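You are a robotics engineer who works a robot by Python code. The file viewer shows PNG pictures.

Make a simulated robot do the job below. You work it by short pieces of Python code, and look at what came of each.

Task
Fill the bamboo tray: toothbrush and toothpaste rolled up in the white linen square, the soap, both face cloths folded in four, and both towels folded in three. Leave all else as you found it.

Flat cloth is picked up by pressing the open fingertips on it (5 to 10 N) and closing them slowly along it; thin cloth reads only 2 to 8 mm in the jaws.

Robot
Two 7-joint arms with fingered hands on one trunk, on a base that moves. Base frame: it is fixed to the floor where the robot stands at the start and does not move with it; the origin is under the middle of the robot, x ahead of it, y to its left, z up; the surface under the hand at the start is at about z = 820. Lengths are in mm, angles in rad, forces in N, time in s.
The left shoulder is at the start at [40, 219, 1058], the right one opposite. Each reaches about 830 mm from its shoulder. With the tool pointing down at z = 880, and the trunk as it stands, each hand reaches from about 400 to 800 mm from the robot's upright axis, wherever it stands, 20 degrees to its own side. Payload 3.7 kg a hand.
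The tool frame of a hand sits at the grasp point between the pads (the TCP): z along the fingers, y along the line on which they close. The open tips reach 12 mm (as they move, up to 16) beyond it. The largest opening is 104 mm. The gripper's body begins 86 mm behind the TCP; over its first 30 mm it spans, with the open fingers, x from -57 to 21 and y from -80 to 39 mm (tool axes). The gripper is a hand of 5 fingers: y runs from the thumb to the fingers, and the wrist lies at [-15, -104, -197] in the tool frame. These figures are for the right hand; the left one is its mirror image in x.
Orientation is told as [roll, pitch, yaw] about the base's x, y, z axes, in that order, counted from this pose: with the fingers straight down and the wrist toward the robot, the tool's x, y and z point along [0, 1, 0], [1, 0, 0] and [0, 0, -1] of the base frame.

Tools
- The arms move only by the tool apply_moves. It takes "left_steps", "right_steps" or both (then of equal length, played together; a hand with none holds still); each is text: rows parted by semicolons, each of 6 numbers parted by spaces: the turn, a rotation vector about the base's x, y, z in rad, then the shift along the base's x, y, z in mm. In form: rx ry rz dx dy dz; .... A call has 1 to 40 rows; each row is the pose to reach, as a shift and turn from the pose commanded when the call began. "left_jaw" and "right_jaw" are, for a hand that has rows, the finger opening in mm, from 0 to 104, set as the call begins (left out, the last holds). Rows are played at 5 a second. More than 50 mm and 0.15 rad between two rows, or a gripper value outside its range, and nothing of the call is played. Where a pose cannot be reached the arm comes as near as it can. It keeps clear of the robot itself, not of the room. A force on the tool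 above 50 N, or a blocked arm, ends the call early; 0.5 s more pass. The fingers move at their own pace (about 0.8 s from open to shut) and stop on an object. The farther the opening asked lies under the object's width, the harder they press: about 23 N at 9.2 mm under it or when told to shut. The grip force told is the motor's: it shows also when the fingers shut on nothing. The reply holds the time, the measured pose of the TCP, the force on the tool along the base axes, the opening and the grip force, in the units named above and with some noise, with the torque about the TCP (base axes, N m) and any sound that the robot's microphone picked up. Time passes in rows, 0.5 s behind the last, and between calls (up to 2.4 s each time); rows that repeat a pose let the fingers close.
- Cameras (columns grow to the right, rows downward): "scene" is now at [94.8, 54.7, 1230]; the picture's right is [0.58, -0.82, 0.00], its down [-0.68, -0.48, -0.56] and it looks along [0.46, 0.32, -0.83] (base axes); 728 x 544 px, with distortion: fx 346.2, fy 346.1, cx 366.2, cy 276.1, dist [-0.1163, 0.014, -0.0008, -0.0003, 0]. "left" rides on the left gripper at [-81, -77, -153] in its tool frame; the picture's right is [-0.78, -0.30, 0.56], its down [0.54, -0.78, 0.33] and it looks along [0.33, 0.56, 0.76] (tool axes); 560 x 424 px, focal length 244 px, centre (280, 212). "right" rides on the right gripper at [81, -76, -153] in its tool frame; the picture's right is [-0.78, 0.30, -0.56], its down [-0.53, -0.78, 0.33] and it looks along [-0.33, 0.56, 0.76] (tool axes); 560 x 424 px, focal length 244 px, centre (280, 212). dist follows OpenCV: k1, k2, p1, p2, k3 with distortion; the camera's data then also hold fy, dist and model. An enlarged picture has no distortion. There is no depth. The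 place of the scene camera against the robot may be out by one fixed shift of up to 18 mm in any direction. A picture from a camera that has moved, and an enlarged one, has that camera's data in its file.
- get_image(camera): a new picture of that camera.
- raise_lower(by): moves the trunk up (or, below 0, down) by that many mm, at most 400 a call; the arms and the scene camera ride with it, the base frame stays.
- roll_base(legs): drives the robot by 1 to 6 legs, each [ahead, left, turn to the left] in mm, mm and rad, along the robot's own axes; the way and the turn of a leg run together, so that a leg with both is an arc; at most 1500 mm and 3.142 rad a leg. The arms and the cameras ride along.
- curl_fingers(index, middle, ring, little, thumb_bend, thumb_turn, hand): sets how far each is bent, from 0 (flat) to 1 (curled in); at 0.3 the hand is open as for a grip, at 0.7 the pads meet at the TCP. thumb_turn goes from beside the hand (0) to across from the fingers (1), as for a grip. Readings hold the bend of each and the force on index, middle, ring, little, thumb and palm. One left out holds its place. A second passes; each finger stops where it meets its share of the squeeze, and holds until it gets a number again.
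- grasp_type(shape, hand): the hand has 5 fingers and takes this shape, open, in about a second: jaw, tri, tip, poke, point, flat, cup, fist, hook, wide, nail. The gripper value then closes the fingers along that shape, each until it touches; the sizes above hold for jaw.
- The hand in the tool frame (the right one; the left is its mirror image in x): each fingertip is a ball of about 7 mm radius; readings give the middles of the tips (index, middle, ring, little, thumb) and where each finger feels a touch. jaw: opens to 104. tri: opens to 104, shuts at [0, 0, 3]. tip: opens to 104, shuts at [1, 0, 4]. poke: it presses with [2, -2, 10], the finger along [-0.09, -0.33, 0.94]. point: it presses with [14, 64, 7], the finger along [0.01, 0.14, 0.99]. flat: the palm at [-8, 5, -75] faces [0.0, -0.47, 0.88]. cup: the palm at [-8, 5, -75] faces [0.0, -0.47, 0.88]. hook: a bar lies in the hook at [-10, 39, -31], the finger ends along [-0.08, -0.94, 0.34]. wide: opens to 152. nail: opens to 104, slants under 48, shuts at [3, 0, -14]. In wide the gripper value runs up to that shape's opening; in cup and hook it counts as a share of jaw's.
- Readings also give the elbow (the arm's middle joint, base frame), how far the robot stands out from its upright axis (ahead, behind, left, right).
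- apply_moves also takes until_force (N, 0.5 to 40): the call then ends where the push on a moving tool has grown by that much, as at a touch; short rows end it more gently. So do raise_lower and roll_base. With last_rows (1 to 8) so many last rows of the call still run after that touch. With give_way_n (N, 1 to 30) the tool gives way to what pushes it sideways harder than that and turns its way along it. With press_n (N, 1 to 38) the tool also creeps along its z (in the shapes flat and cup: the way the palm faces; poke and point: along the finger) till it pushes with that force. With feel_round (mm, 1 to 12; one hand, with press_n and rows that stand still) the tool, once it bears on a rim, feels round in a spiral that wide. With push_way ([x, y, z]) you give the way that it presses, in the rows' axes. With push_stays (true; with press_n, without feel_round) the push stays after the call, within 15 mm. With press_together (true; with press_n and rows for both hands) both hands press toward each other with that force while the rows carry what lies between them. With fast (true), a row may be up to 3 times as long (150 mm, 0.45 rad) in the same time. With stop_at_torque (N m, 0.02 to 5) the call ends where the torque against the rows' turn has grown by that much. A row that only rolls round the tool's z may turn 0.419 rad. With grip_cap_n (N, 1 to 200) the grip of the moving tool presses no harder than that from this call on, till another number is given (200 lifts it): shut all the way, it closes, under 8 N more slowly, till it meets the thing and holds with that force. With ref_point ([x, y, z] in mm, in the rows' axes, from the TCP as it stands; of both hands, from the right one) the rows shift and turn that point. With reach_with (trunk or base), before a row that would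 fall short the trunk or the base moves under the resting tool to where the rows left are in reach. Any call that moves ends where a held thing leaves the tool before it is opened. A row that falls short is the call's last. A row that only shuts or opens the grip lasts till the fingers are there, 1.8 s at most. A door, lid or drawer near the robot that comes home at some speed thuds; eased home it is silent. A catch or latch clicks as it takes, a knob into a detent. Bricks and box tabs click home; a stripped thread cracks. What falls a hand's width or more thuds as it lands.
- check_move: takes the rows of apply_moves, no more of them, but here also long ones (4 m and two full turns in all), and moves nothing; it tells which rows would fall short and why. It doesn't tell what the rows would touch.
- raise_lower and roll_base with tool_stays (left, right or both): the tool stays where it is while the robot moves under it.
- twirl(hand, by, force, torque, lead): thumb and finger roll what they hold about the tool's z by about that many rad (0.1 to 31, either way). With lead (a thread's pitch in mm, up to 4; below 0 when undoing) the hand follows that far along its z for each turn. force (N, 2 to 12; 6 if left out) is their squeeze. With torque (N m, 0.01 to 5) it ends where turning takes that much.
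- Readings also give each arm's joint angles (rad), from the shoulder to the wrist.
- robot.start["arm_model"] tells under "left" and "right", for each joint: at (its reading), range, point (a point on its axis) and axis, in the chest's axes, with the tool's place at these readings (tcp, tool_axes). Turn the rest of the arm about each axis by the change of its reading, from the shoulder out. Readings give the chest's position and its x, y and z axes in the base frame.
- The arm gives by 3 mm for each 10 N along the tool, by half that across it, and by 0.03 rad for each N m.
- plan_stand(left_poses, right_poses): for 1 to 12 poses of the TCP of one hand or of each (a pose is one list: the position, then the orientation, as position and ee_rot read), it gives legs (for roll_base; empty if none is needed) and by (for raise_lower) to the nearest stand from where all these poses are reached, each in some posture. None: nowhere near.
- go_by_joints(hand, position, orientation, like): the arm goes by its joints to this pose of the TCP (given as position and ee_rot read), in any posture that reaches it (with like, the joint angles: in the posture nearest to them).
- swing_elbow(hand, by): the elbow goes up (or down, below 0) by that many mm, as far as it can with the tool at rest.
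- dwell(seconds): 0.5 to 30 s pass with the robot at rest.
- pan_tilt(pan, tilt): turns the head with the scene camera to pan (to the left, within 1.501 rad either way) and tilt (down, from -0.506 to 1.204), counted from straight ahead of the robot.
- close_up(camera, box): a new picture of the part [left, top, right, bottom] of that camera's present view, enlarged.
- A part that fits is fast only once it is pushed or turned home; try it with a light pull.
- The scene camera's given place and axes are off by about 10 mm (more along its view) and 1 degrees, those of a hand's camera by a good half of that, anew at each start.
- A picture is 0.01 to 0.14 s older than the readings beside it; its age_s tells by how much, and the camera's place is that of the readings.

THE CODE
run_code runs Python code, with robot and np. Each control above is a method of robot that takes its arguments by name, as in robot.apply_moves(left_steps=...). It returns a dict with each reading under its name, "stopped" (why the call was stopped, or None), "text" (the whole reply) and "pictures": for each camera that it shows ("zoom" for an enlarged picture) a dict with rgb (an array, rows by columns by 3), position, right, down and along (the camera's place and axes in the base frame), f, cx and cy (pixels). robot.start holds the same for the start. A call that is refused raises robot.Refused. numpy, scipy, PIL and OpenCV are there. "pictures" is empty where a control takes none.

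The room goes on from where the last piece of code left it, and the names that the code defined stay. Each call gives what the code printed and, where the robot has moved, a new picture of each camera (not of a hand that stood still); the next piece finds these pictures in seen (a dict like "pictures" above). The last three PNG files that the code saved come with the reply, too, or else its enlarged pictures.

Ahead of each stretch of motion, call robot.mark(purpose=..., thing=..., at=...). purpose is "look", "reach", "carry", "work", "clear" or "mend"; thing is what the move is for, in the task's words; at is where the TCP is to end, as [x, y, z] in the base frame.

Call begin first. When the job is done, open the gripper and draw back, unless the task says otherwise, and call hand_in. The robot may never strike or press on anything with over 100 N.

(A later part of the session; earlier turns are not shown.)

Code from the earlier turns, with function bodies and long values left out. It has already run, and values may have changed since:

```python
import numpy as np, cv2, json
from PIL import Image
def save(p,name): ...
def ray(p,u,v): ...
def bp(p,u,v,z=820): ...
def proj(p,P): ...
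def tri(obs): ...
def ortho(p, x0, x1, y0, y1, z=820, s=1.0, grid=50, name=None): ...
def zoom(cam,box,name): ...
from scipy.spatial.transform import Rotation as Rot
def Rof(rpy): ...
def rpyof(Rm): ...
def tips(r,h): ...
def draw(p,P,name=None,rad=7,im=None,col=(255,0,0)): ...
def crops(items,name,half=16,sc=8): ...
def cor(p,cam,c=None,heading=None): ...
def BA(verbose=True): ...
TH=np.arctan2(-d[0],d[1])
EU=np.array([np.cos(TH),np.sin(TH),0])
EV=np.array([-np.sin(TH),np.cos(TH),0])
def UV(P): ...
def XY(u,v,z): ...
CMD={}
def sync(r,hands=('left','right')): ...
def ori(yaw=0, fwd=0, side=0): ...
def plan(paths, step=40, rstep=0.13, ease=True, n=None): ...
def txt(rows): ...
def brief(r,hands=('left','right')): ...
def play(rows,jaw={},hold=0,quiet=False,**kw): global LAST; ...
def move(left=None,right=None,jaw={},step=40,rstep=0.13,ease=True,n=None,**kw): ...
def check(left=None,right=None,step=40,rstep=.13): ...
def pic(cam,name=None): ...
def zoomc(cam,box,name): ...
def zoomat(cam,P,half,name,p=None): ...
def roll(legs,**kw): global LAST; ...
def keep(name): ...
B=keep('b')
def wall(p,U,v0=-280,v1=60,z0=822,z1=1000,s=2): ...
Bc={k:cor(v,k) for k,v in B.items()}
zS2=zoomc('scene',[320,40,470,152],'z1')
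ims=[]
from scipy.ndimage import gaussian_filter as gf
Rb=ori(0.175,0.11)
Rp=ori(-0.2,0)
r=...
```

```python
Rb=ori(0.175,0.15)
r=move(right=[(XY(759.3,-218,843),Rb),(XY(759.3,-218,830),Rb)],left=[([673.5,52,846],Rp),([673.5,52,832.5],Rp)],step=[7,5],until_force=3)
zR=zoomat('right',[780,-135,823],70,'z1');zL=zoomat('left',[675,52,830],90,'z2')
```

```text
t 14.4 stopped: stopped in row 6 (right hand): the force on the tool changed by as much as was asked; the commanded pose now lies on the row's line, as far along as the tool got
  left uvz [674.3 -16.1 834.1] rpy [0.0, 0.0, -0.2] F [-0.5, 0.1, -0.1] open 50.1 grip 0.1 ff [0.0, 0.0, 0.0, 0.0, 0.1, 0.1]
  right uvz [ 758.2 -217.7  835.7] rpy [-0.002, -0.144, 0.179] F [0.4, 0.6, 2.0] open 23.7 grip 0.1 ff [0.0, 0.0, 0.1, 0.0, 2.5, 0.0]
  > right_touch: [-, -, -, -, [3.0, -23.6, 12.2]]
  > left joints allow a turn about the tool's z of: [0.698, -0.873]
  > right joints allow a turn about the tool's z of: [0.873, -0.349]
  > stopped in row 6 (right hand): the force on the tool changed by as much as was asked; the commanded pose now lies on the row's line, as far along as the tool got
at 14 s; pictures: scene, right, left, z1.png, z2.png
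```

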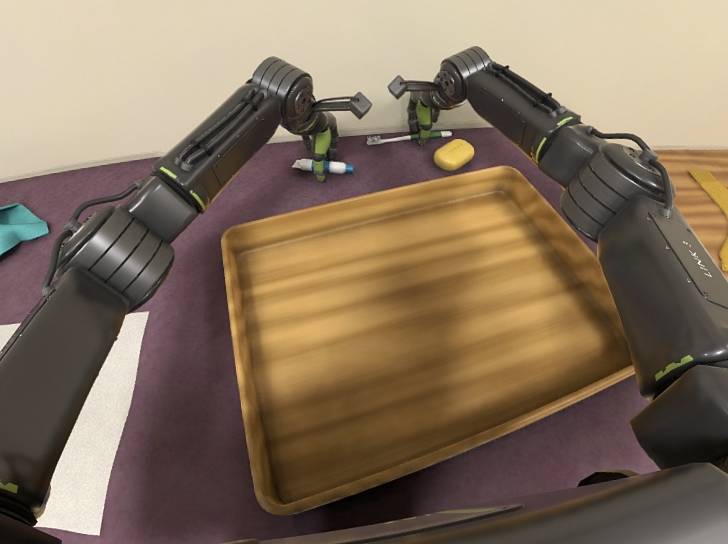

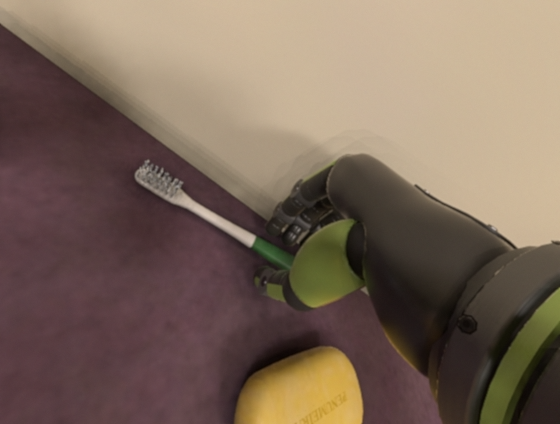

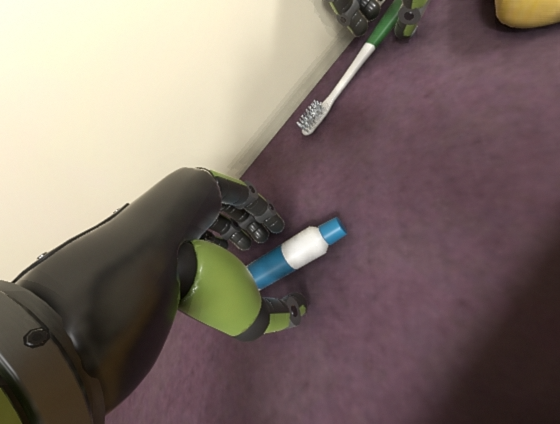

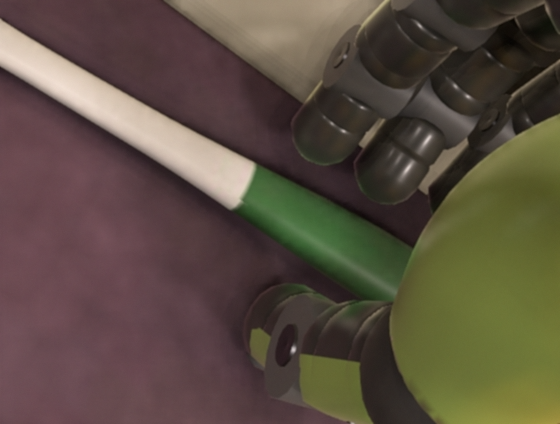

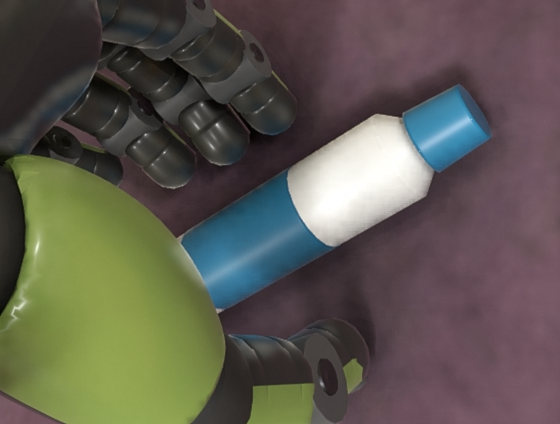

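```python
zt=820.2
Rb=ori(0.175,0.0)
r=move(right=[(XY(754.5,-218,834.2),ori(.175,.085)),(XY(751,-218.5,832.3),Rb)],left=[([673.5,52,833.6],Rp),([673.5,52,833.2],Rp)],n=4,ease=False)
r=move(right=[(None,None)],left=[(None,None)],jaw={'left':0,'right':0},grip_cap_n=10,hold=3)
print(r['right_fingertips'],r['left_fingertips'])
zR=zoomat('right',[770,-135,823],70,'z1');zL=zoomat('left',[675,52,830],90,'z2')
```

```text
t 15.7 stopped: None
  left uvz [676.2 -16.9 833.7] rpy [0.0, 0.0, -0.2] F [0.0, -0.2, 0.4] open 50.1 grip 0.0 ff [0.1, 0.0, 0.0, 0.1, 0.0, 0.0]
  right uvz [ 751.2 -217.5  833.1] rpy [0.008, -0.001, 0.176] F [1.2, 0.1, 2.3] open 23.7 grip 0.2 ff [0.2, 0.1, 0.0, 0.1, 2.3, 0.1]
  > right_touch: [-, -, -, -, [3.1, -23.5, 12.0]]
  > left joints allow a turn about the tool's z of: [0.524, -0.873]
  > right joints allow a turn about the tool's z of: [0.524, -0.175]
t 18.2 stopped: None
  left uvz [676.6 -16.5 833.3] rpy [0.0, 0.0, -0.2] F [-0.1, -0.6, 0.0] open 15.8 grip 9.7 ff [5.6, 2.7, 0.9, 0.1, 9.3, 0.0]
  right uvz [ 751.1 -217.4  833.1] rpy [0.006, -0.001, 0.178] F [0.7, 0.2, 2.6] open 5.6 grip 5.0 ff [2.8, 1.8, 1.8, 0.1, 6.1, 0.1]
  > left_touch: [[-6.5, 9.5, 2.8], [11.0, 8.1, 2.5], [27.5, 6.0, 1.2], -, [0.6, -12.2, 2.2]]
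  > right_touch: [[6.3, 4.4, 5.0], [-10.8, 3.1, 4.8], [-26.4, 2.2, 2.7], -, [-1.3, -8.5, 6.4]]
  > left joints allow a turn about the tool's z of: [0.524, -0.873]
  > right joints allow a turn about the tool's z of: [0.524, -0.175]
[[6.3, 8.3, 3.0], [-11.2, 8.9, 3.9], [-27.7, 7.4, 0.9], [-43.0, 4.8, -11.9], [0.3, -13.9, 3.6]] [[-5.3, 16.3, 4.0], [10.7, 13.6, 3.5], [27.2, 11.9, -0.4], [43.2, 11.1, -12.0], [-1.4, -18.1, 3.3]]
at 18 s; pictures: scene, right, left, z1.png, z2.png
```

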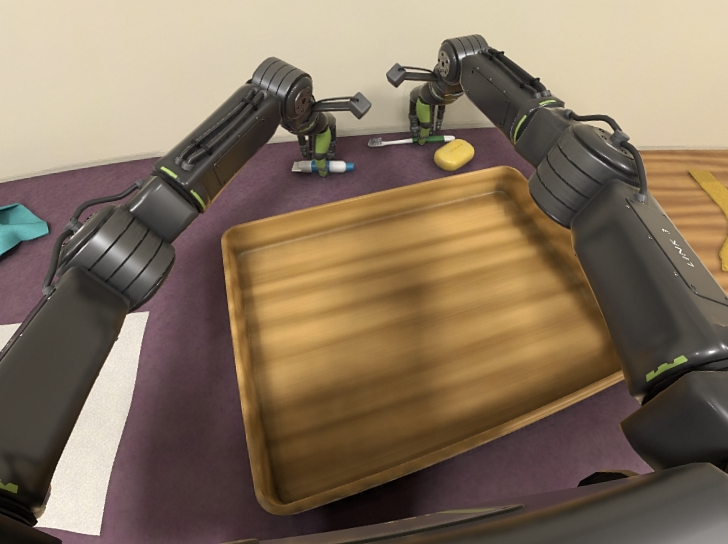

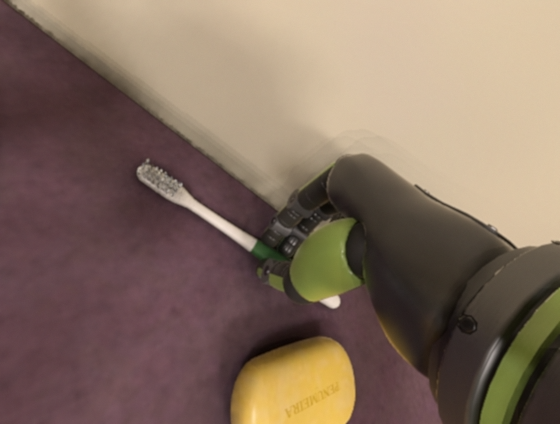

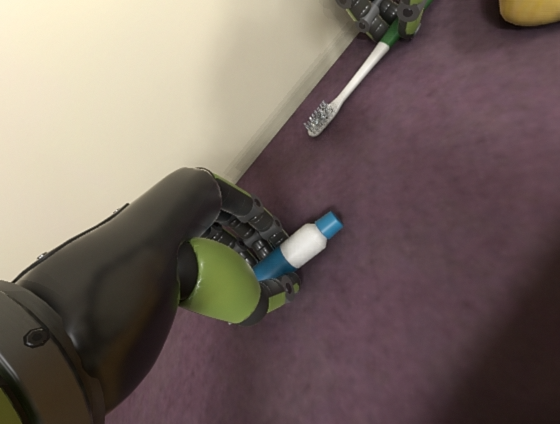

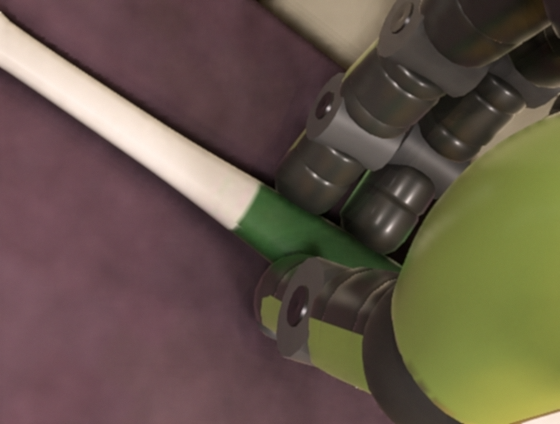

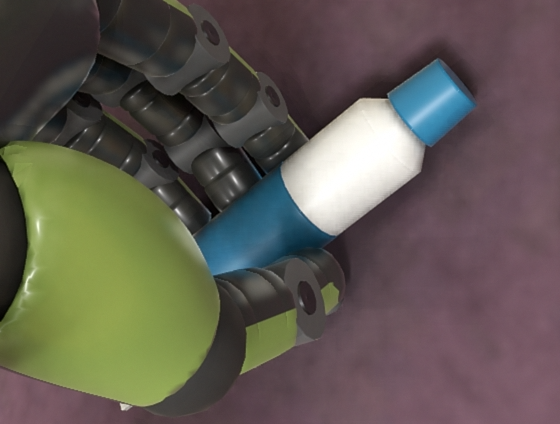

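```python
A=keep('c')
print('near right linen corner',UV(bp(A['scene'],100,536,z=822)),UV(bp(A['scene'],148,312,z=822)))
robot.mark(purpose='carry',thing='toothbrush and toothpaste',at=list(XY(190,403,835)))
Rs=ori(TH,0)
r=move(right=[(XY(749,-218,850),Rb),(XY(720,-212,905),Rb),(XY(540,-130,950),Rs)],left=[([673.5,52,851],Rp),([655,70,905],ori(-.15)),(XY(540,170,950),Rs)],step=[10,30,42],grip_cap_n=12)
```

```text
near right linen corner [109.  269.2 822. ] [390.8 263.3 822. ]
t 19.4 stopped: stopped in row 4 (right hand): the held thing left the tool; the commanded pose is now the measured one
  left uvz [676.6 -16.  851.6] rpy [0.001, 0.005, -0.201] F [0.3, 0.0, -1.3] open 15.8 grip 12.3 ff [6.3, 3.1, 1.4, 0.1, 10.8, 0.1]
  right uvz [ 750.7 -217.8  848.8] rpy [0.008, -0.001, 0.176] F [0.2, -0.3, -0.5] open 0.0 grip 9.0 ff [0.0, 0.0, 0.1, 0.0, 0.0, 0.0]
  > left_touch: [[-5.8, 10.6, 3.2], [10.6, 8.0, 1.9], [26.5, 6.1, -0.3], -, [-0.2, -11.3, 1.4]]
  > left joints allow a turn about the tool's z of: [0.698, -0.873]
  > right joints allow a turn about the tool's z of: [0.698, -0.175]
  > stopped in row 4 (right hand): the held thing left the tool; the commanded pose is now the measured one
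at 20 s; pictures: scene, right, left
```

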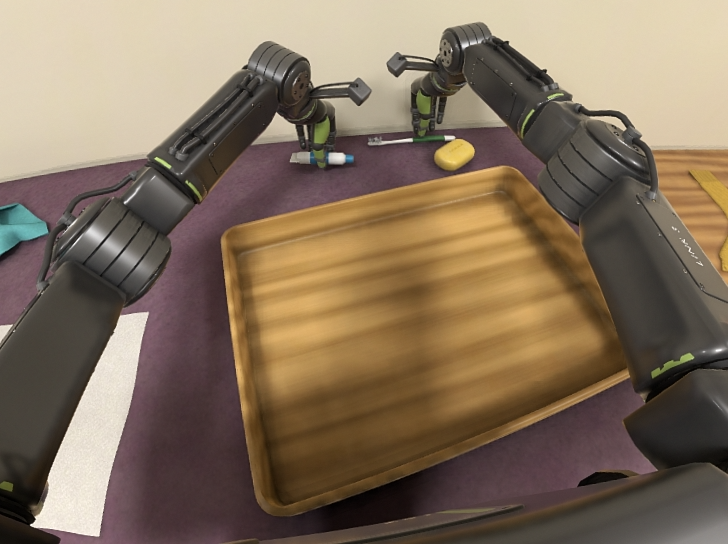

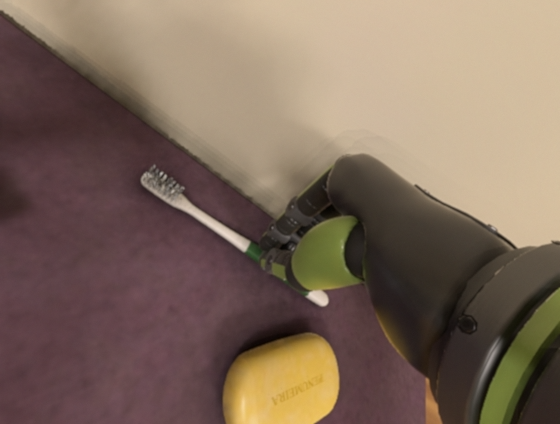

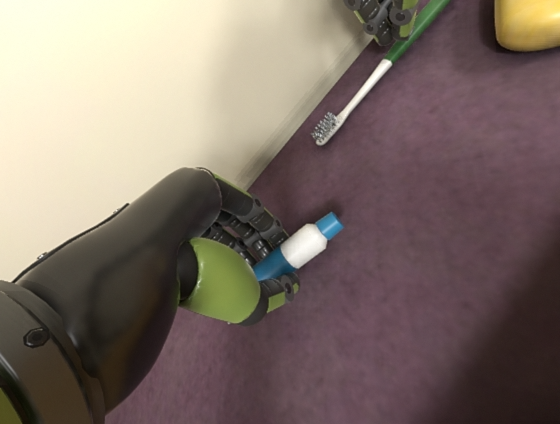

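```python
A=keep('d')
zR=zoomat('right',[770,-125,826],110,'z1');zS=zoomat('scene',[770,-130,830],60,'z2')
robot.mark(purpose='mend',thing='toothbrush',at=list(XY(750,-215,822)))
r=move(right=[(XY(736,-214,872),Rb)],ease=False,n=2,quiet=True)
r=robot.grasp_type(shape='nail',hand='right');LAST=r;brief(r);print(r['right_fingertips'])
```

```text
t 21.2 stopped: None
  left uvz [676.2 -15.8 851.3] rpy [0.001, 0.004, -0.201] F [-0.1, 0.0, 0.0] open 15.8 grip 11.9 ff [6.4, 3.2, 1.4, 0.0, 10.8, 0.1]
  right uvz [ 735.1 -214.8  872.5] rpy [0.001, 0.001, 0.176] F [-0.3, -0.6, -0.1] open 95.6 grip 0.0 ff [0.0, 0.1, 0.0, 0.1, 0.0, 0.1]
  > left_touch: [[-6.0, 10.5, 3.4], [10.7, 7.3, 1.9], [27.0, 6.4, 0.3], -, [0.0, -12.5, 2.2]]
[[0.2, 54.5, 4.1], [-9.2, -5.0, -46.2], [-24.0, -8.3, -53.7], [-34.7, -10.6, -57.6], [-0.2, -52.8, 4.2]]
at 21 s; pictures: scene, right, z1.png, z2.png
```

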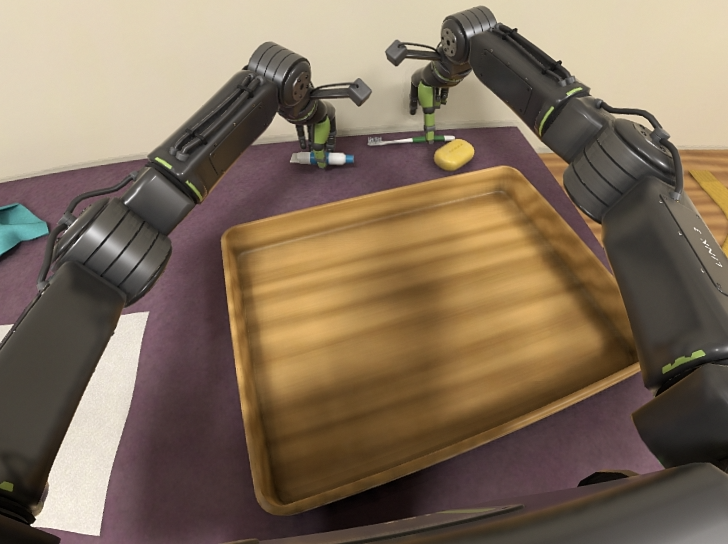

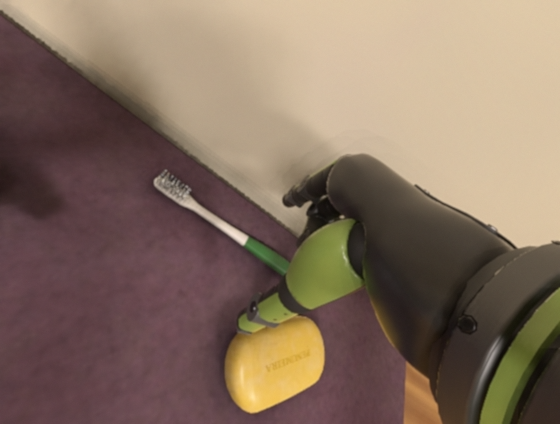

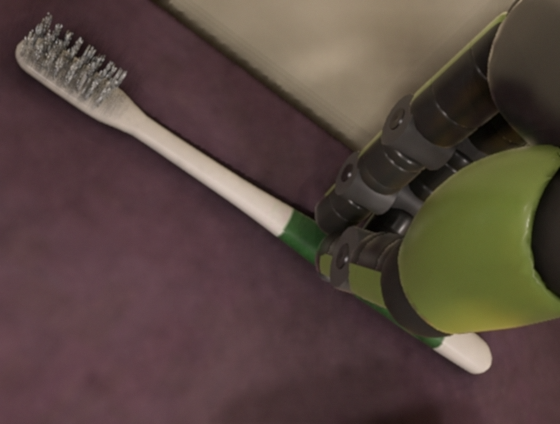

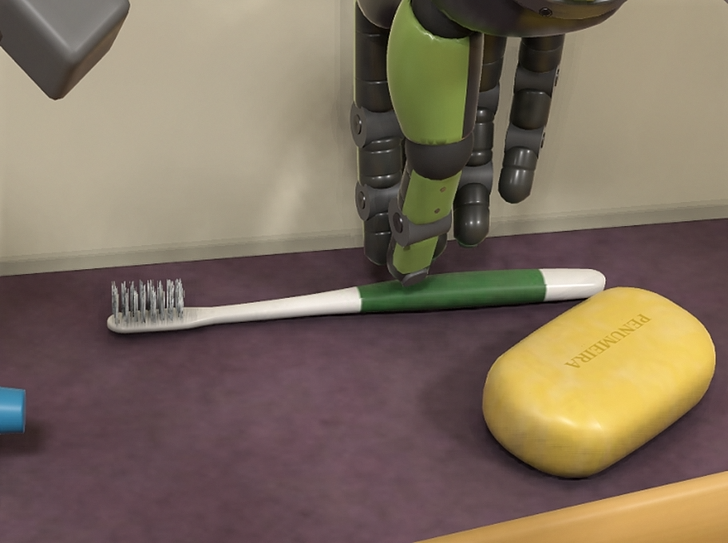

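```python
gs=bp(zR,286,222,z=zt+5.5);tp=bp(zR,18,48,z=zt+4.5);en=bp(zR,488,364,z=zt+5.5)
print(UV(gs),UV(tp),UV(en),UV(bp(zS,360,299,z=zt+5.5)),UV(bp(zS,543,285,z=zt+5.5)))
d=(en-tp)/np.linalg.norm(en-tp);yaw=np.arctan2(d[0],-d[1]);G=gs+14*d;print(yaw,UV(G))
Rb=ori(yaw,0)
r=move(right=[(XY(738,-214,866),Rb),(XY(742,UV(G)[1],850),Rb)],jaw={'right':24},n=4,ease=False)
print(r['right_fingertips'])
zR=zoomat('right',G+[0,0,25],80,'z1');zS=zoomat('scene',G+[0,0,25],50,'z2')
```

```text
[ 752.1 -204.3  825.7] [ 750.8 -110.6  824.7] [ 750.3 -298.8  825.7] [ 751.1 -205.1  825.7] [ 750.8 -275.7  825.7]
0.09811702447782418 [ 752.1 -218.3  825.8]
t 22.7 stopped: None
  right uvz [ 740.3 -218.3  850.8] rpy [0.0, 0.001, 0.103] F [-0.4, 0.1, -1.0] open 31.3 grip 0.1 ff [0.0, 0.0, 0.0, 0.1, 0.0, 0.1]
  > left_touch: [[-6.6, 9.3, 3.4], [11.4, 7.6, 3.0], [27.4, 7.0, 1.3], -, [1.2, -13.1, 1.5]]
  > right joints allow a turn about the tool's z of: [0.698, -0.349]
[[3.3, 20.8, -13.8], [-8.5, -3.8, -47.3], [-25.1, -7.3, -55.1], [-36.2, -8.3, -61.0], [2.1, -24.4, -15.4]]
at 23 s; pictures: scene, right, z1.png, z2.png
```

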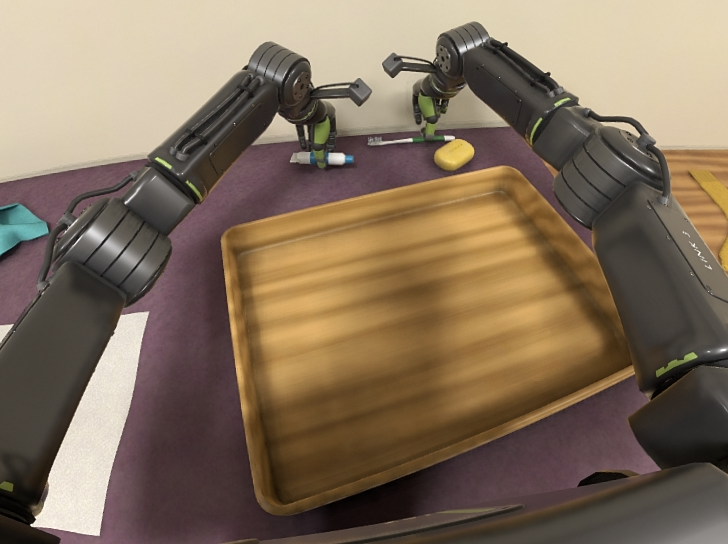

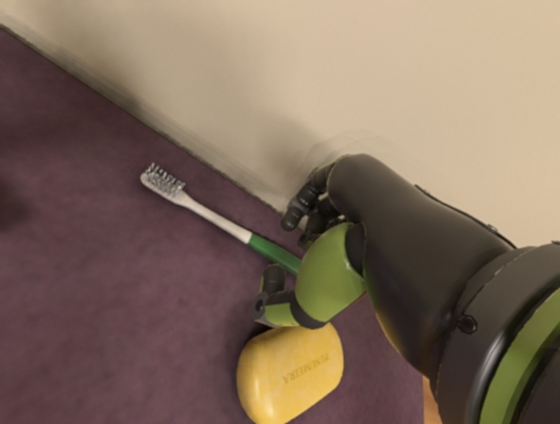

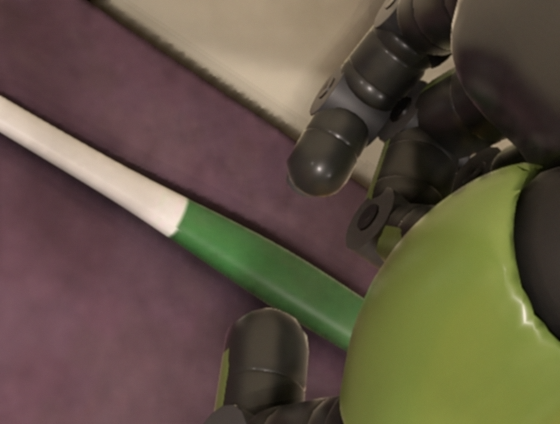

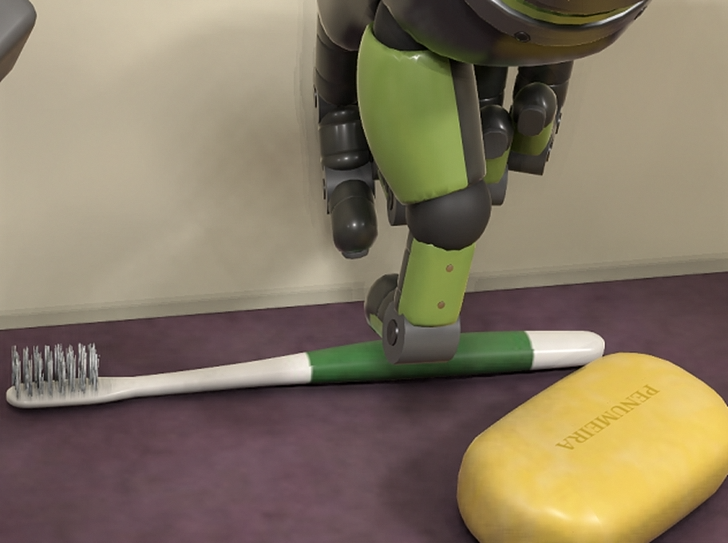

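```python
Rt=Rof(LAST['right_ee_rot']);pt=np.array(LAST['right_position'])
for n,o in [('tip',[(zR,317,167),(zS,354,229)]),('DIP',[(zR,323,98),(zS,322,178)]),('PIP',[(zR,388,8),(zS,316,97)])]:
    X,e=tri(o);print(n,(X-pt)@Rt,e)
r=robot.check_move(right_steps='0 0 0 11 1 -35');print(r['text'])
print(LAST['right_opening'])
```

```text
tip [  3.5  16.9 -15.5] [np.float64(0.4065672998938467), np.float64(0.40656729989392704)]
DIP [ 13.7  22.7 -28.7] [np.float64(0.5973498113372727), np.float64(0.5973498113372127)]
PIP [ 14.2  38.1 -44.7] [np.float64(0.8232135078290121), np.float64(0.8232135078290642)]
every row is in reach
right fingertips at the last pose, as now bent (base frame): [[787.0, -137.0, 830.0], [766.0, -151.0, 863.0], [764.0, -167.0, 871.0], [764.0, -178.0, 877.0], [745.0, -142.0, 831.0]]
31.3
at 23 s; pictures: scene
```

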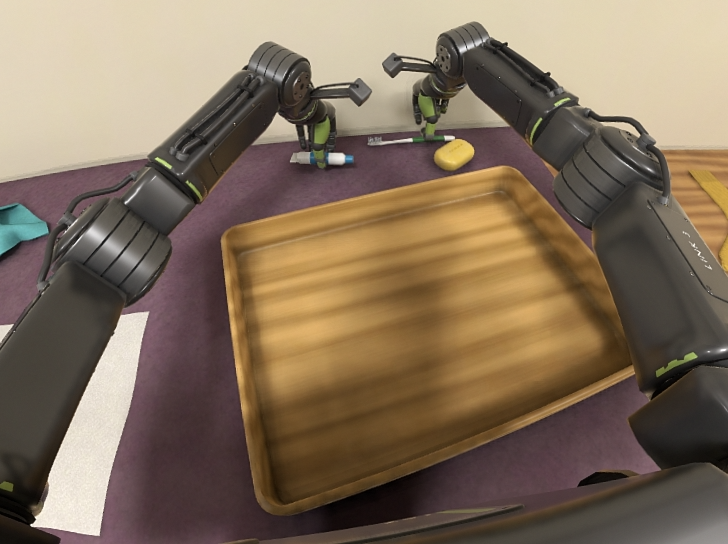

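```python
robot.mark(purpose='mend',thing='toothbrush',at=list(XY(753,-221,813)))
r=move(right=[(XY(752,-221,832),Rb),(XY(753,-221,817.5),Rb)],step=[12,8],quiet=True)
brief(r,['right']);print(r['right_fingertips'])
r=move(right=[(None,None)],hold=3,press_n=3);print(r['right_fingertips'])
r=move(right=[(None,None)],hold=3,press_n=3,jaw={'right':0},grip_cap_n=5);print(r['right_fingertips'])
zR=zoomat('right',G,70,'z1')
```

```text
t 25.1 stopped: None
  right uvz [ 750.6 -221.2  819.1] rpy [0.002, -0.001, 0.101] F [-1.0, 0.3, -0.9] open 25.1 grip 0.1 ff [0.1, 0.0, 0.0, 0.0, 0.0, 0.0]
  > left_touch: [[-7.6, 10.1, 3.0], [10.9, 8.3, 2.1], [26.8, 6.9, 0.9], -, [0.7, -13.0, 2.5]]
  > right joints allow a turn about the tool's z of: [0.524, -0.175]
[[2.7, 19.6, -13.9], [-8.5, -3.8, -47.3], [-24.3, -8.1, -55.7], [-36.9, -7.9, -62.1], [2.2, -20.2, -15.5]]
t 26.1 stopped: None
  right uvz [ 750.9 -221.7  813.1] rpy [0.002, 0.0, 0.103] F [0.1, 0.9, 0.2] open 25.1 grip 0.1 ff [0.1, 0.1, 0.1, 0.1, 0.1, 0.1]
  > left_touch: [[-6.6, 10.5, 3.6], [10.3, 7.9, 2.5], [26.7, 7.1, 1.5], -, [-0.3, -13.0, 2.2]]
  > right joints allow a turn about the tool's z of: [0.524, -0.175]
[[2.7, 19.6, -13.9], [-8.5, -3.8, -47.3], [-24.3, -8.1, -55.7], [-36.9, -7.9, -62.1], [2.2, -20.2, -15.5]]
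t 28.8 stopped: None
  right uvz [ 750.5 -220.   812.9] rpy [0.002, -0.002, 0.101] F [-0.6, 0.5, 2.9] open 9.1 grip 5.0 ff [5.8, 0.0, 0.1, 0.1, 6.2, 0.0]
  > left_touch: [[-7.5, 10.2, 2.8], [11.2, 8.0, 2.1], [26.7, 6.9, 0.7], -, [0.1, -13.1, 2.8]]
  > right_touch: [[4.5, 4.1, -12.0], -, -, -, [1.6, -9.4, -12.3]]
  > right joints allow a turn about the tool's z of: [0.524, -0.175]
[[4.0, 8.1, -13.6], [-7.8, -2.0, -57.3], [-24.6, -5.8, -63.5], [-37.0, -5.8, -68.7], [2.9, -14.8, -16.3]]
at 29 s; pictures: scene, right, z1.png
```

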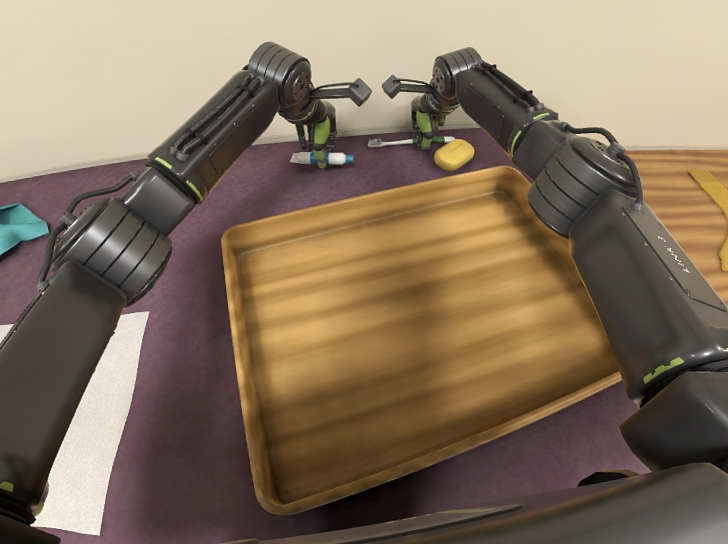

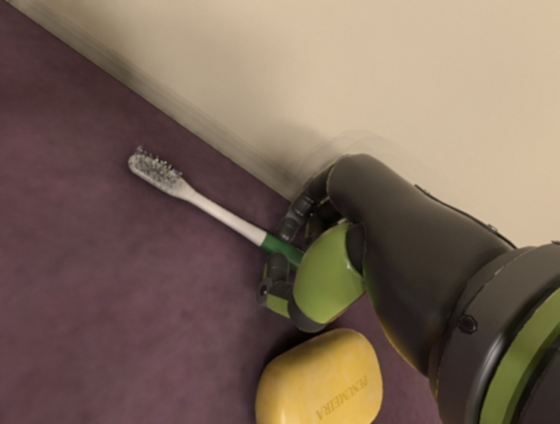

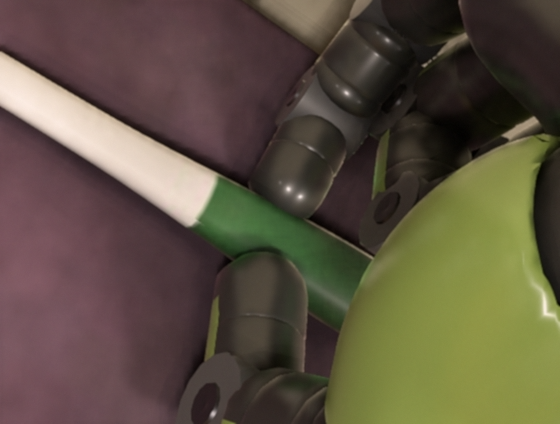

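```python
robot.mark(purpose='carry',thing='toothbrush and toothpaste',at=list(XY(190,403,835)))
p0=CMD['right'][0]
r=move(right=[(p0+[-2,0,38],Rb)],step=8,ease=False)
zR=zoomat('right',np.array(r['right_position'])+[0,0,12],130,'z1')
```

```text
t 30.2 stopped: None
  right uvz [ 749.1 -221.4  850.6] rpy [-0.005, 0.002, 0.101] F [-0.5, -0.2, 0.1] open 9.0 grip 4.9 ff [4.2, 0.0, 0.0, 0.1, 3.7, 0.1]
  > left_touch: [[-5.4, 9.6, 2.9], [10.0, 8.1, 2.2], [26.3, 4.5, -0.1], -, [0.1, -13.2, 1.8]]
  > right_touch: [[1.6, 3.9, -12.2], -, -, -, [1.0, -9.4, -11.7]]
  > right joints allow a turn about the tool's z of: [0.524, -0.175]
at 30 s; pictures: scene, right, z1.png
```

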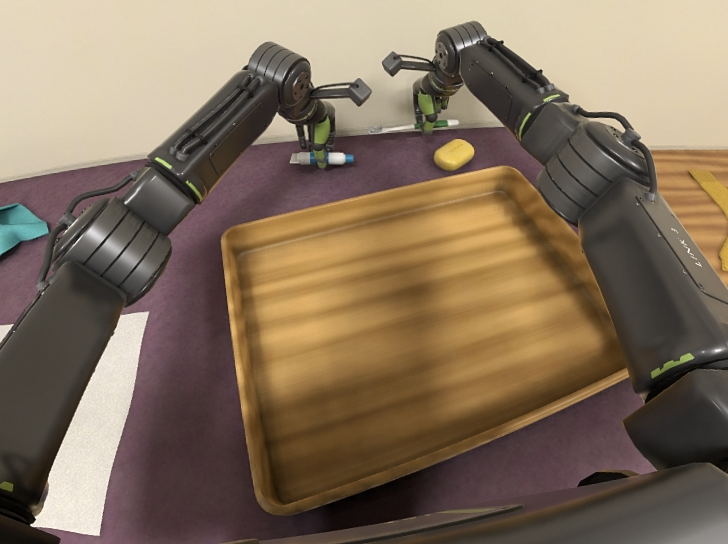

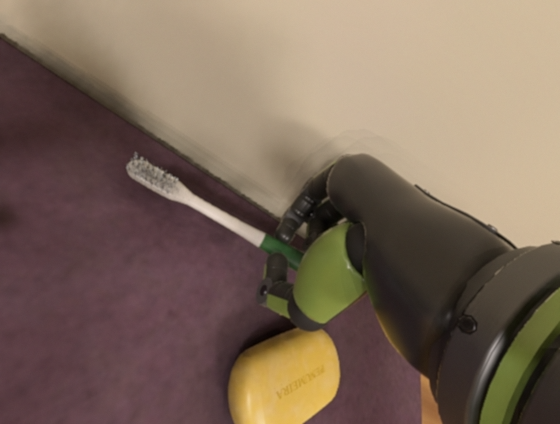

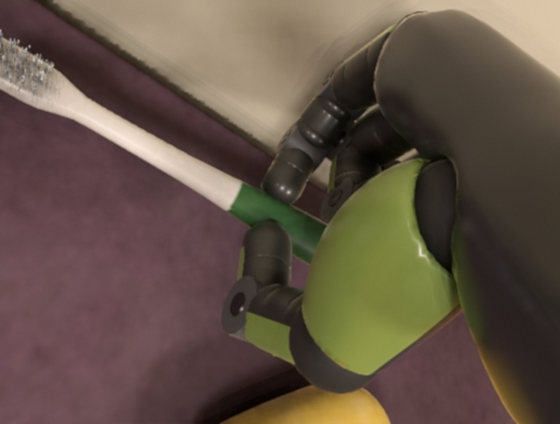

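```python
def standat(u,v,head=None,**kw):
    head=TH if head is None else head
    x,y,h=LAST['robot x, y, heading'];T=XY(u,v,0)
    d=Rot.from_euler('z',-h).apply(T-[x,y,0]);dt=head-h
    # an arc leg: undo the half turn
    if abs(dt)>1e-3: d=Rot.from_euler('z',-dt/2).apply(d)*(dt/2)/np.sin(dt/2)
    r=roll([[float(d[0]),float(d[1]),float(dt)]],**kw);x,y,h=r['robot x, y, heading'];print('stand uv',UV(np.array([x,y,0]))[:2],h-TH);return r
def look(P):
    global LAST
    x,y,h=LAST['robot x, y, heading'];c=np.array(LAST['chest position'])
    d=Rot.from_euler('z',-h).apply(np.array(P,float)-c)-[40,0,200]
    r=robot.pan_tilt(pan=float(np.clip(np.arctan2(d[1],d[0]),-1.5,1.5)),tilt=float(np.clip(np.arctan2(-d[2],np.hypot(d[0],d[1])),-.5,1.2)));LAST=r;return r
r=move(right=[(XY(715,-210,905),Rs),(XY(530,-130,950),Rs)],left=[([650,75,910],ori(-.12)),(XY(530,190,950),Rs)],step=[22,38])
if not r['stopped']:
    r=standat(-320,403)
    look(XY(250,403,820));brief(LAST)
```

```text
t 33.4 stopped: None
  left uvz [528.7 190.5 950.4] rpy [-0.005, -0.002, 0.102] F [0.9, -0.7, 0.3] open 15.6 grip 11.8 ff [6.6, 2.9, 1.6, 0.0, 11.0, 0.0]
  right uvz [ 531.3 -129.8  948.4] rpy [-0.006, 0.002, 0.101] F [-0.8, 0.2, -0.3] open 9.0 grip 4.5 ff [3.7, 0.0, 0.1, 0.0, 3.4, 0.0]
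  > left_touch: [[-5.0, 10.3, 3.2], [9.5, 7.2, 2.9], [26.6, 6.4, 1.2], -, [0.1, -12.6, 1.7]]
  > right_touch: [[2.0, 2.1, -11.3], -, -, -, [1.0, -10.3, -11.9]]
  > left joints allow a turn about the tool's z of: [2.443, -2.443]
  > right joints allow a turn about the tool's z of: [2.269, -2.443]
base [-358.0, 367.0, 0.095] None
stand uv [-319.2  401.2] -0.005814871694916235
t 38.0 stopped: None
  left uvz [217.3 578.4 950.3] rpy [-0.003, -0.002, 0.075] F [0.1, -0.2, 0.2] open 14.5 grip 12.4 ff [6.4, 3.0, 1.4, 0.0, 10.7, 0.0]
  right uvz [208.7 258.9 949.1] rpy [-0.008, 0.002, 0.072] F [-0.2, 0.8, -0.6] open 9.0 grip 5.0 ff [4.3, 0.1, 0.0, 0.1, 3.8, 0.0]
  > left_touch: [[-6.0, 10.4, 3.4], [9.6, 8.4, 3.1], [26.8, 6.3, 1.2], -, [0.3, -12.8, 2.2]]
  > right_touch: [[0.5, 2.7, -11.8], -, -, -, [-0.5, -9.9, -10.7]]
at 38 s; pictures: scene, right, left
```

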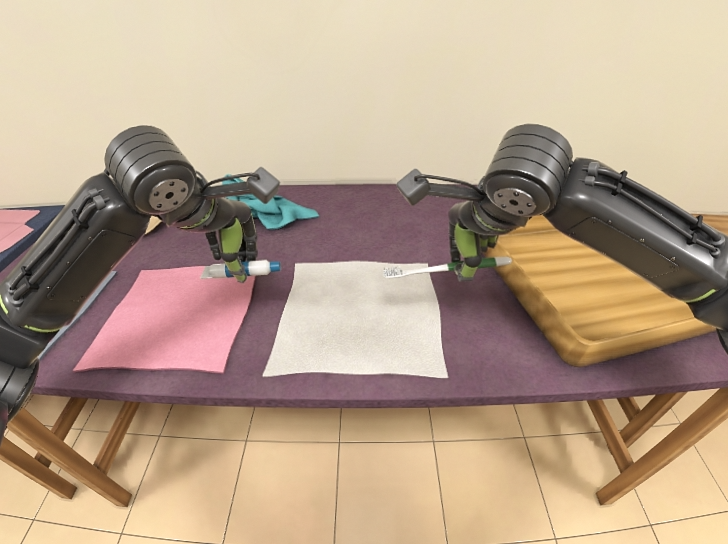

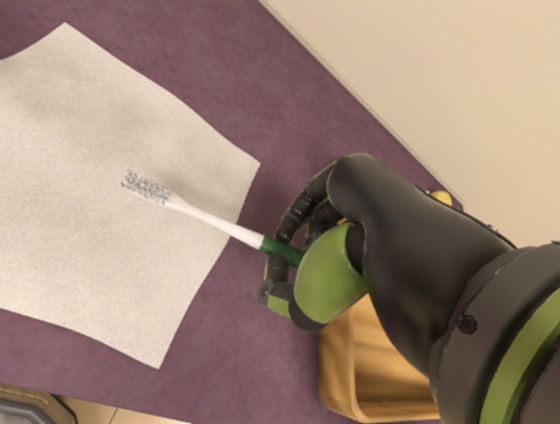

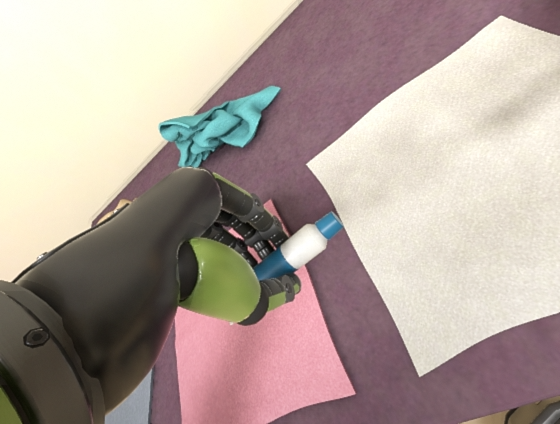

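```python
def omap(p,u0,u1,v0,v1,z=None,s=1.0,grid=50,name=None,marks=()):
    q=dict(p);M=np.array([EU,EV,[0,0,1]])
    for k in('position','right','down','along'): q[k]=M@p[k]
    im=ortho(q,u0,u1,v0,v1,z=zt+2 if z is None else z,s=s,grid=grid)
    for u,v in marks: cv2.drawMarker(im,(int((v1-v)*s),int((u1-u)*s)),(255,0,0),cv2.MARKER_CROSS,12,1)
    if name: Image.fromarray(im).save(name+'.png')
    return im
def B2(p,u,v,h=2): return UV(bp(p,u,v,z=zt+h))
A=keep('e')
zS=zoomc('scene',[235,220,535,420],'z1')
for n,o in [('FL',[('scene',295,263),('right',65,22),('left',306,164)]),('FR',[('scene',428,262),('right',261,163),('left',501,15)]),('NL',[('scene',262,377),('left',420,377)]),('NR',[('scene',448,378),('right',159,369)])]:
    print(n,[B2(A[c],u,v) for c,u,v in o],UV(tri([(A[c],u,v) for c,u,v in o])[0]))
omap(A['scene'],0,820,-100,1200,s=.9,name='o1')
zS2=zoomc('scene',[185,225,305,315],'z2')
```

```text
FL [array([394.9, 543.8, 822.2]), array([392.9, 541.3, 822.2]), array([392.4, 544.7, 822.2])] [396.4 544.5 819.2]
FR [array([397. , 261.2, 822.2]), array([391.7, 262.2, 822.2]), array([392.2, 263.1, 822.2])] [392.1 262.6 823.5]
NL [array([111.2, 551.5, 822.2]), array([110.9, 552. , 822.2])] [111.  551.7 822.4]
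NR [array([108.8, 271.2, 822.2]), array([109.2, 271. , 822.2])] [109.2 271.  821.7]
at 38 s; pictures: z1.png, o1.png, z2.png
```

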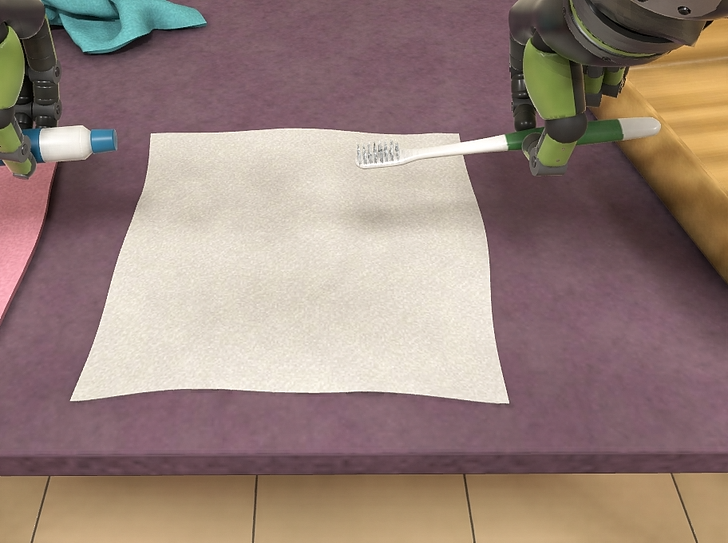

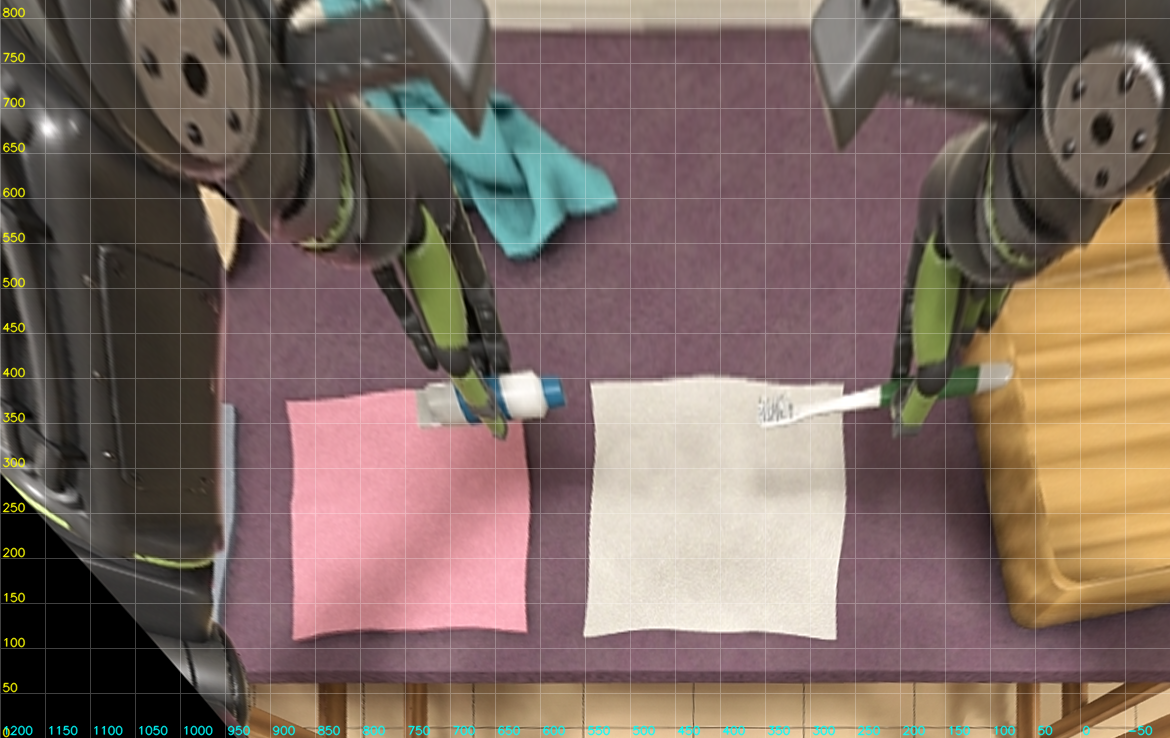

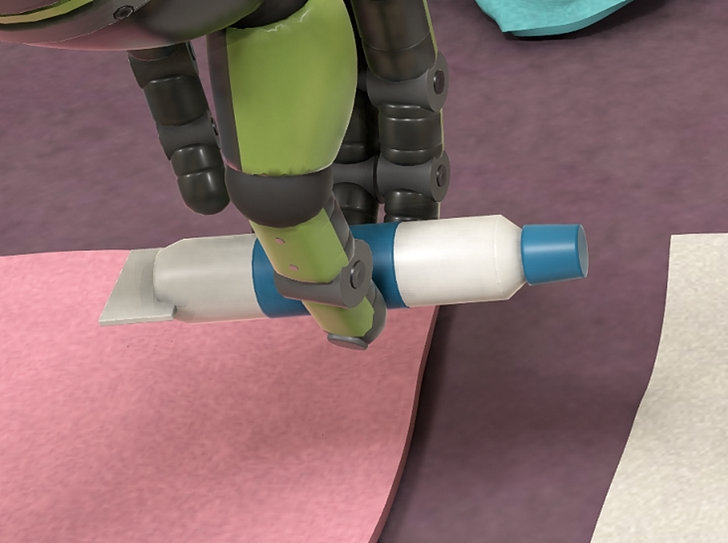

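```python
def intool(X,h): return (X-np.array(LAST[h+'_position']))@Rof(LAST[h+'_ee_rot'])
bt,e1=tri([(zS,356,162),(A['right'],122,181)]);bg,e2=tri([(zS,507,143),(A['right'],261,241)])
print('brush',intool(bt,'right'),intool(bg,'right'),e1,e2)
pc,e1=tri([(zS2,583,251),(A['left'],336.5,218)]);pb,e2=tri([(zS2,396,266),(A['left'],287.5,256)])
print('paste',intool(pc,'left'),intool(pb,'left'),e1,e2)
print(intool(bp(zS2,115,286,z=pc[2]),'left'),intool(bp(zS2,99,324,z=pc[2]),'left'),intool(bp(zS2,131,249,z=pc[2]),'left'))
print(LAST['right_fingertips'],LAST['left_fingertips'])
```

```text
brush [109.5 -12.2   1.3] [16.2 -3.4 -7.9] [np.float64(0.2752076596909362), np.float64(0.2752076596908806)] [np.float64(0.5632201526602639), np.float64(0.563220152660287)]
paste [-54.6   3.5   0.5] [-7.9 -1.7  1.6] [np.float64(0.8427125091102716), np.float64(0.842712509109948)] [np.float64(0.22538082630753936), np.float64(0.22538082630763068)]
[ 59.8 -13.    0.1] [ 57.8 -28.    0.1] [61.7  2.2  0.1]
[[4.0, 8.1, -13.6], [-7.8, -2.0, -57.3], [-25.0, -4.8, -63.7], [-36.0, -6.0, -69.1], [1.6, -15.3, -16.2]] [[-6.2, 13.8, 3.9], [11.9, 12.8, 4.0], [26.8, 11.1, -0.1], [43.2, 11.1, -12.0], [-1.0, -18.1, 3.5]]
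at 38 s; pictures: none, as the robot has not moved
```

```python
def T(u,v,z,yaw=0,fwd=0,side=0): return (XY(u,v,z),ori(TH+yaw,fwd,side))
robot.mark(purpose='carry',thing='toothbrush onto the linen square',at=list(XY(178,394,817)))
r=move(right=[T(185,370,880,-.094,0,.05),T(178,394,836,-.094,0,.06),T(178,394,818.5,-.094,0,.06)],step=[35,22,7])
zS=zoomc('scene',[265,250,465,400],'z1')
```

```text
t 41.0 stopped: None
  right uvz [179.7 395.1 818.7] rpy [0.057, 0.0, 0.012] F [0.9, 0.1, 0.0] open 8.6 grip 4.9 ff [4.1, 0.0, 0.0, 0.1, 4.1, 0.0]
  > left_touch: [[-5.9, 9.6, 2.9], [9.7, 8.0, 3.1], [27.0, 5.9, 1.2], -, [-0.1, -12.6, 3.6]]
  > right_touch: [[2.0, 2.8, -12.1], -, -, -, [1.3, -9.4, -10.7]]
  > right joints allow a turn about the tool's z of: [1.92, -3.84]
at 41 s; pictures: scene, right, z1.png
```

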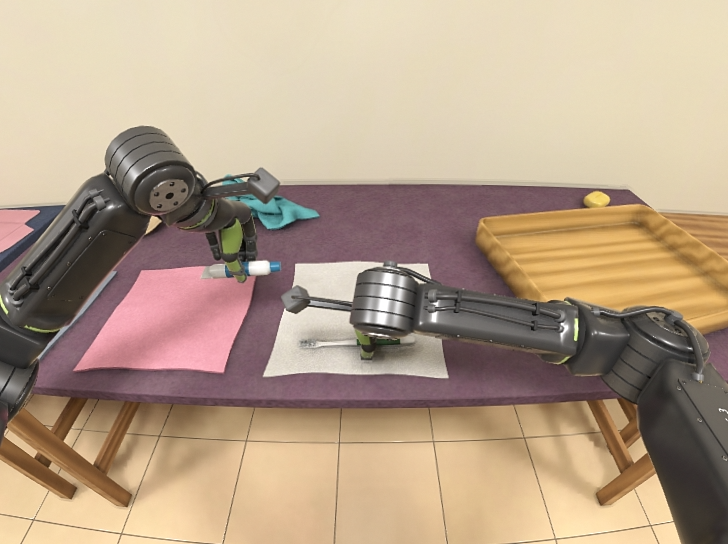

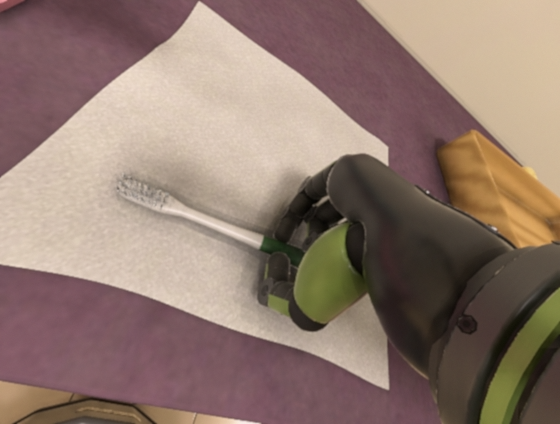

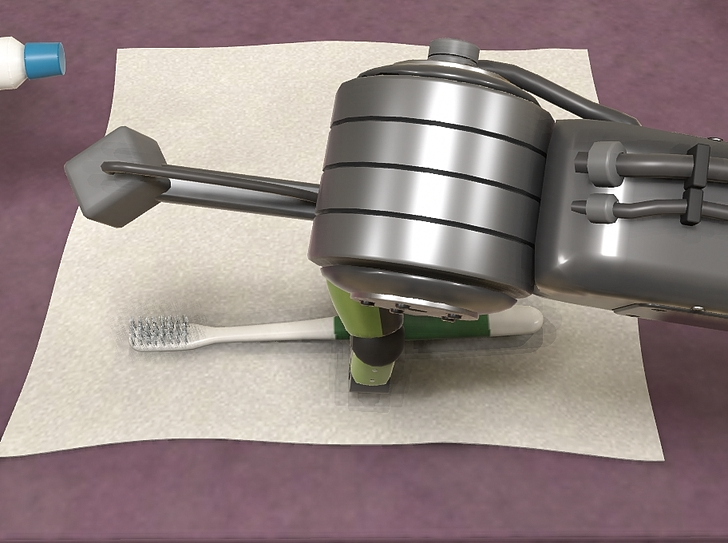

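```python
r=move(right=[T(177,394,816.3,-.094,0,.06)],n=1,quiet=True)
r=move(right=[(None,None)],jaw={'right':24},quiet=True)
robot.mark(purpose='carry',thing='toothpaste onto the linen square',at=list(XY(214,405,835)))
r=move(right=[T(176,392,845,-.09,0,.05),T(160,320,885,-.03),T(135,215,890),T(130,210,888)],
       left=[T(217,576,948,-.03),T(216,560,930,-.06),T(215,440,885,-.12),T(214.5,405,848,-.13)],step=[16,35,38,20])
zS=zoomc('scene',[265,270,465,420],'z1')
```

```text
t 46.4 stopped: None
  left uvz [214.3 404.  848.6] rpy [0.003, -0.001, -0.03] F [1.1, 0.6, -0.8] open 14.9 grip 12.2 ff [6.4, 3.0, 1.9, 0.1, 11.0, 0.0]
  right uvz [130.2 210.3 887.4] rpy [0.0, 0.005, 0.099] F [0.7, -0.7, -0.7] open 23.7 grip 0.0 ff [0.1, 0.0, 0.0, 0.1, 0.0, 0.0]
  > left_touch: [[-6.3, 9.7, 2.9], [10.2, 8.0, 2.7], [27.1, 5.5, 0.5], -, [0.1, -12.4, 2.3]]
  > left joints allow a turn about the tool's z of: [2.443, -2.094]
  > right joints allow a turn about the tool's z of: [1.92, -3.84]
at 46 s; pictures: scene, right, left, z1.png
```

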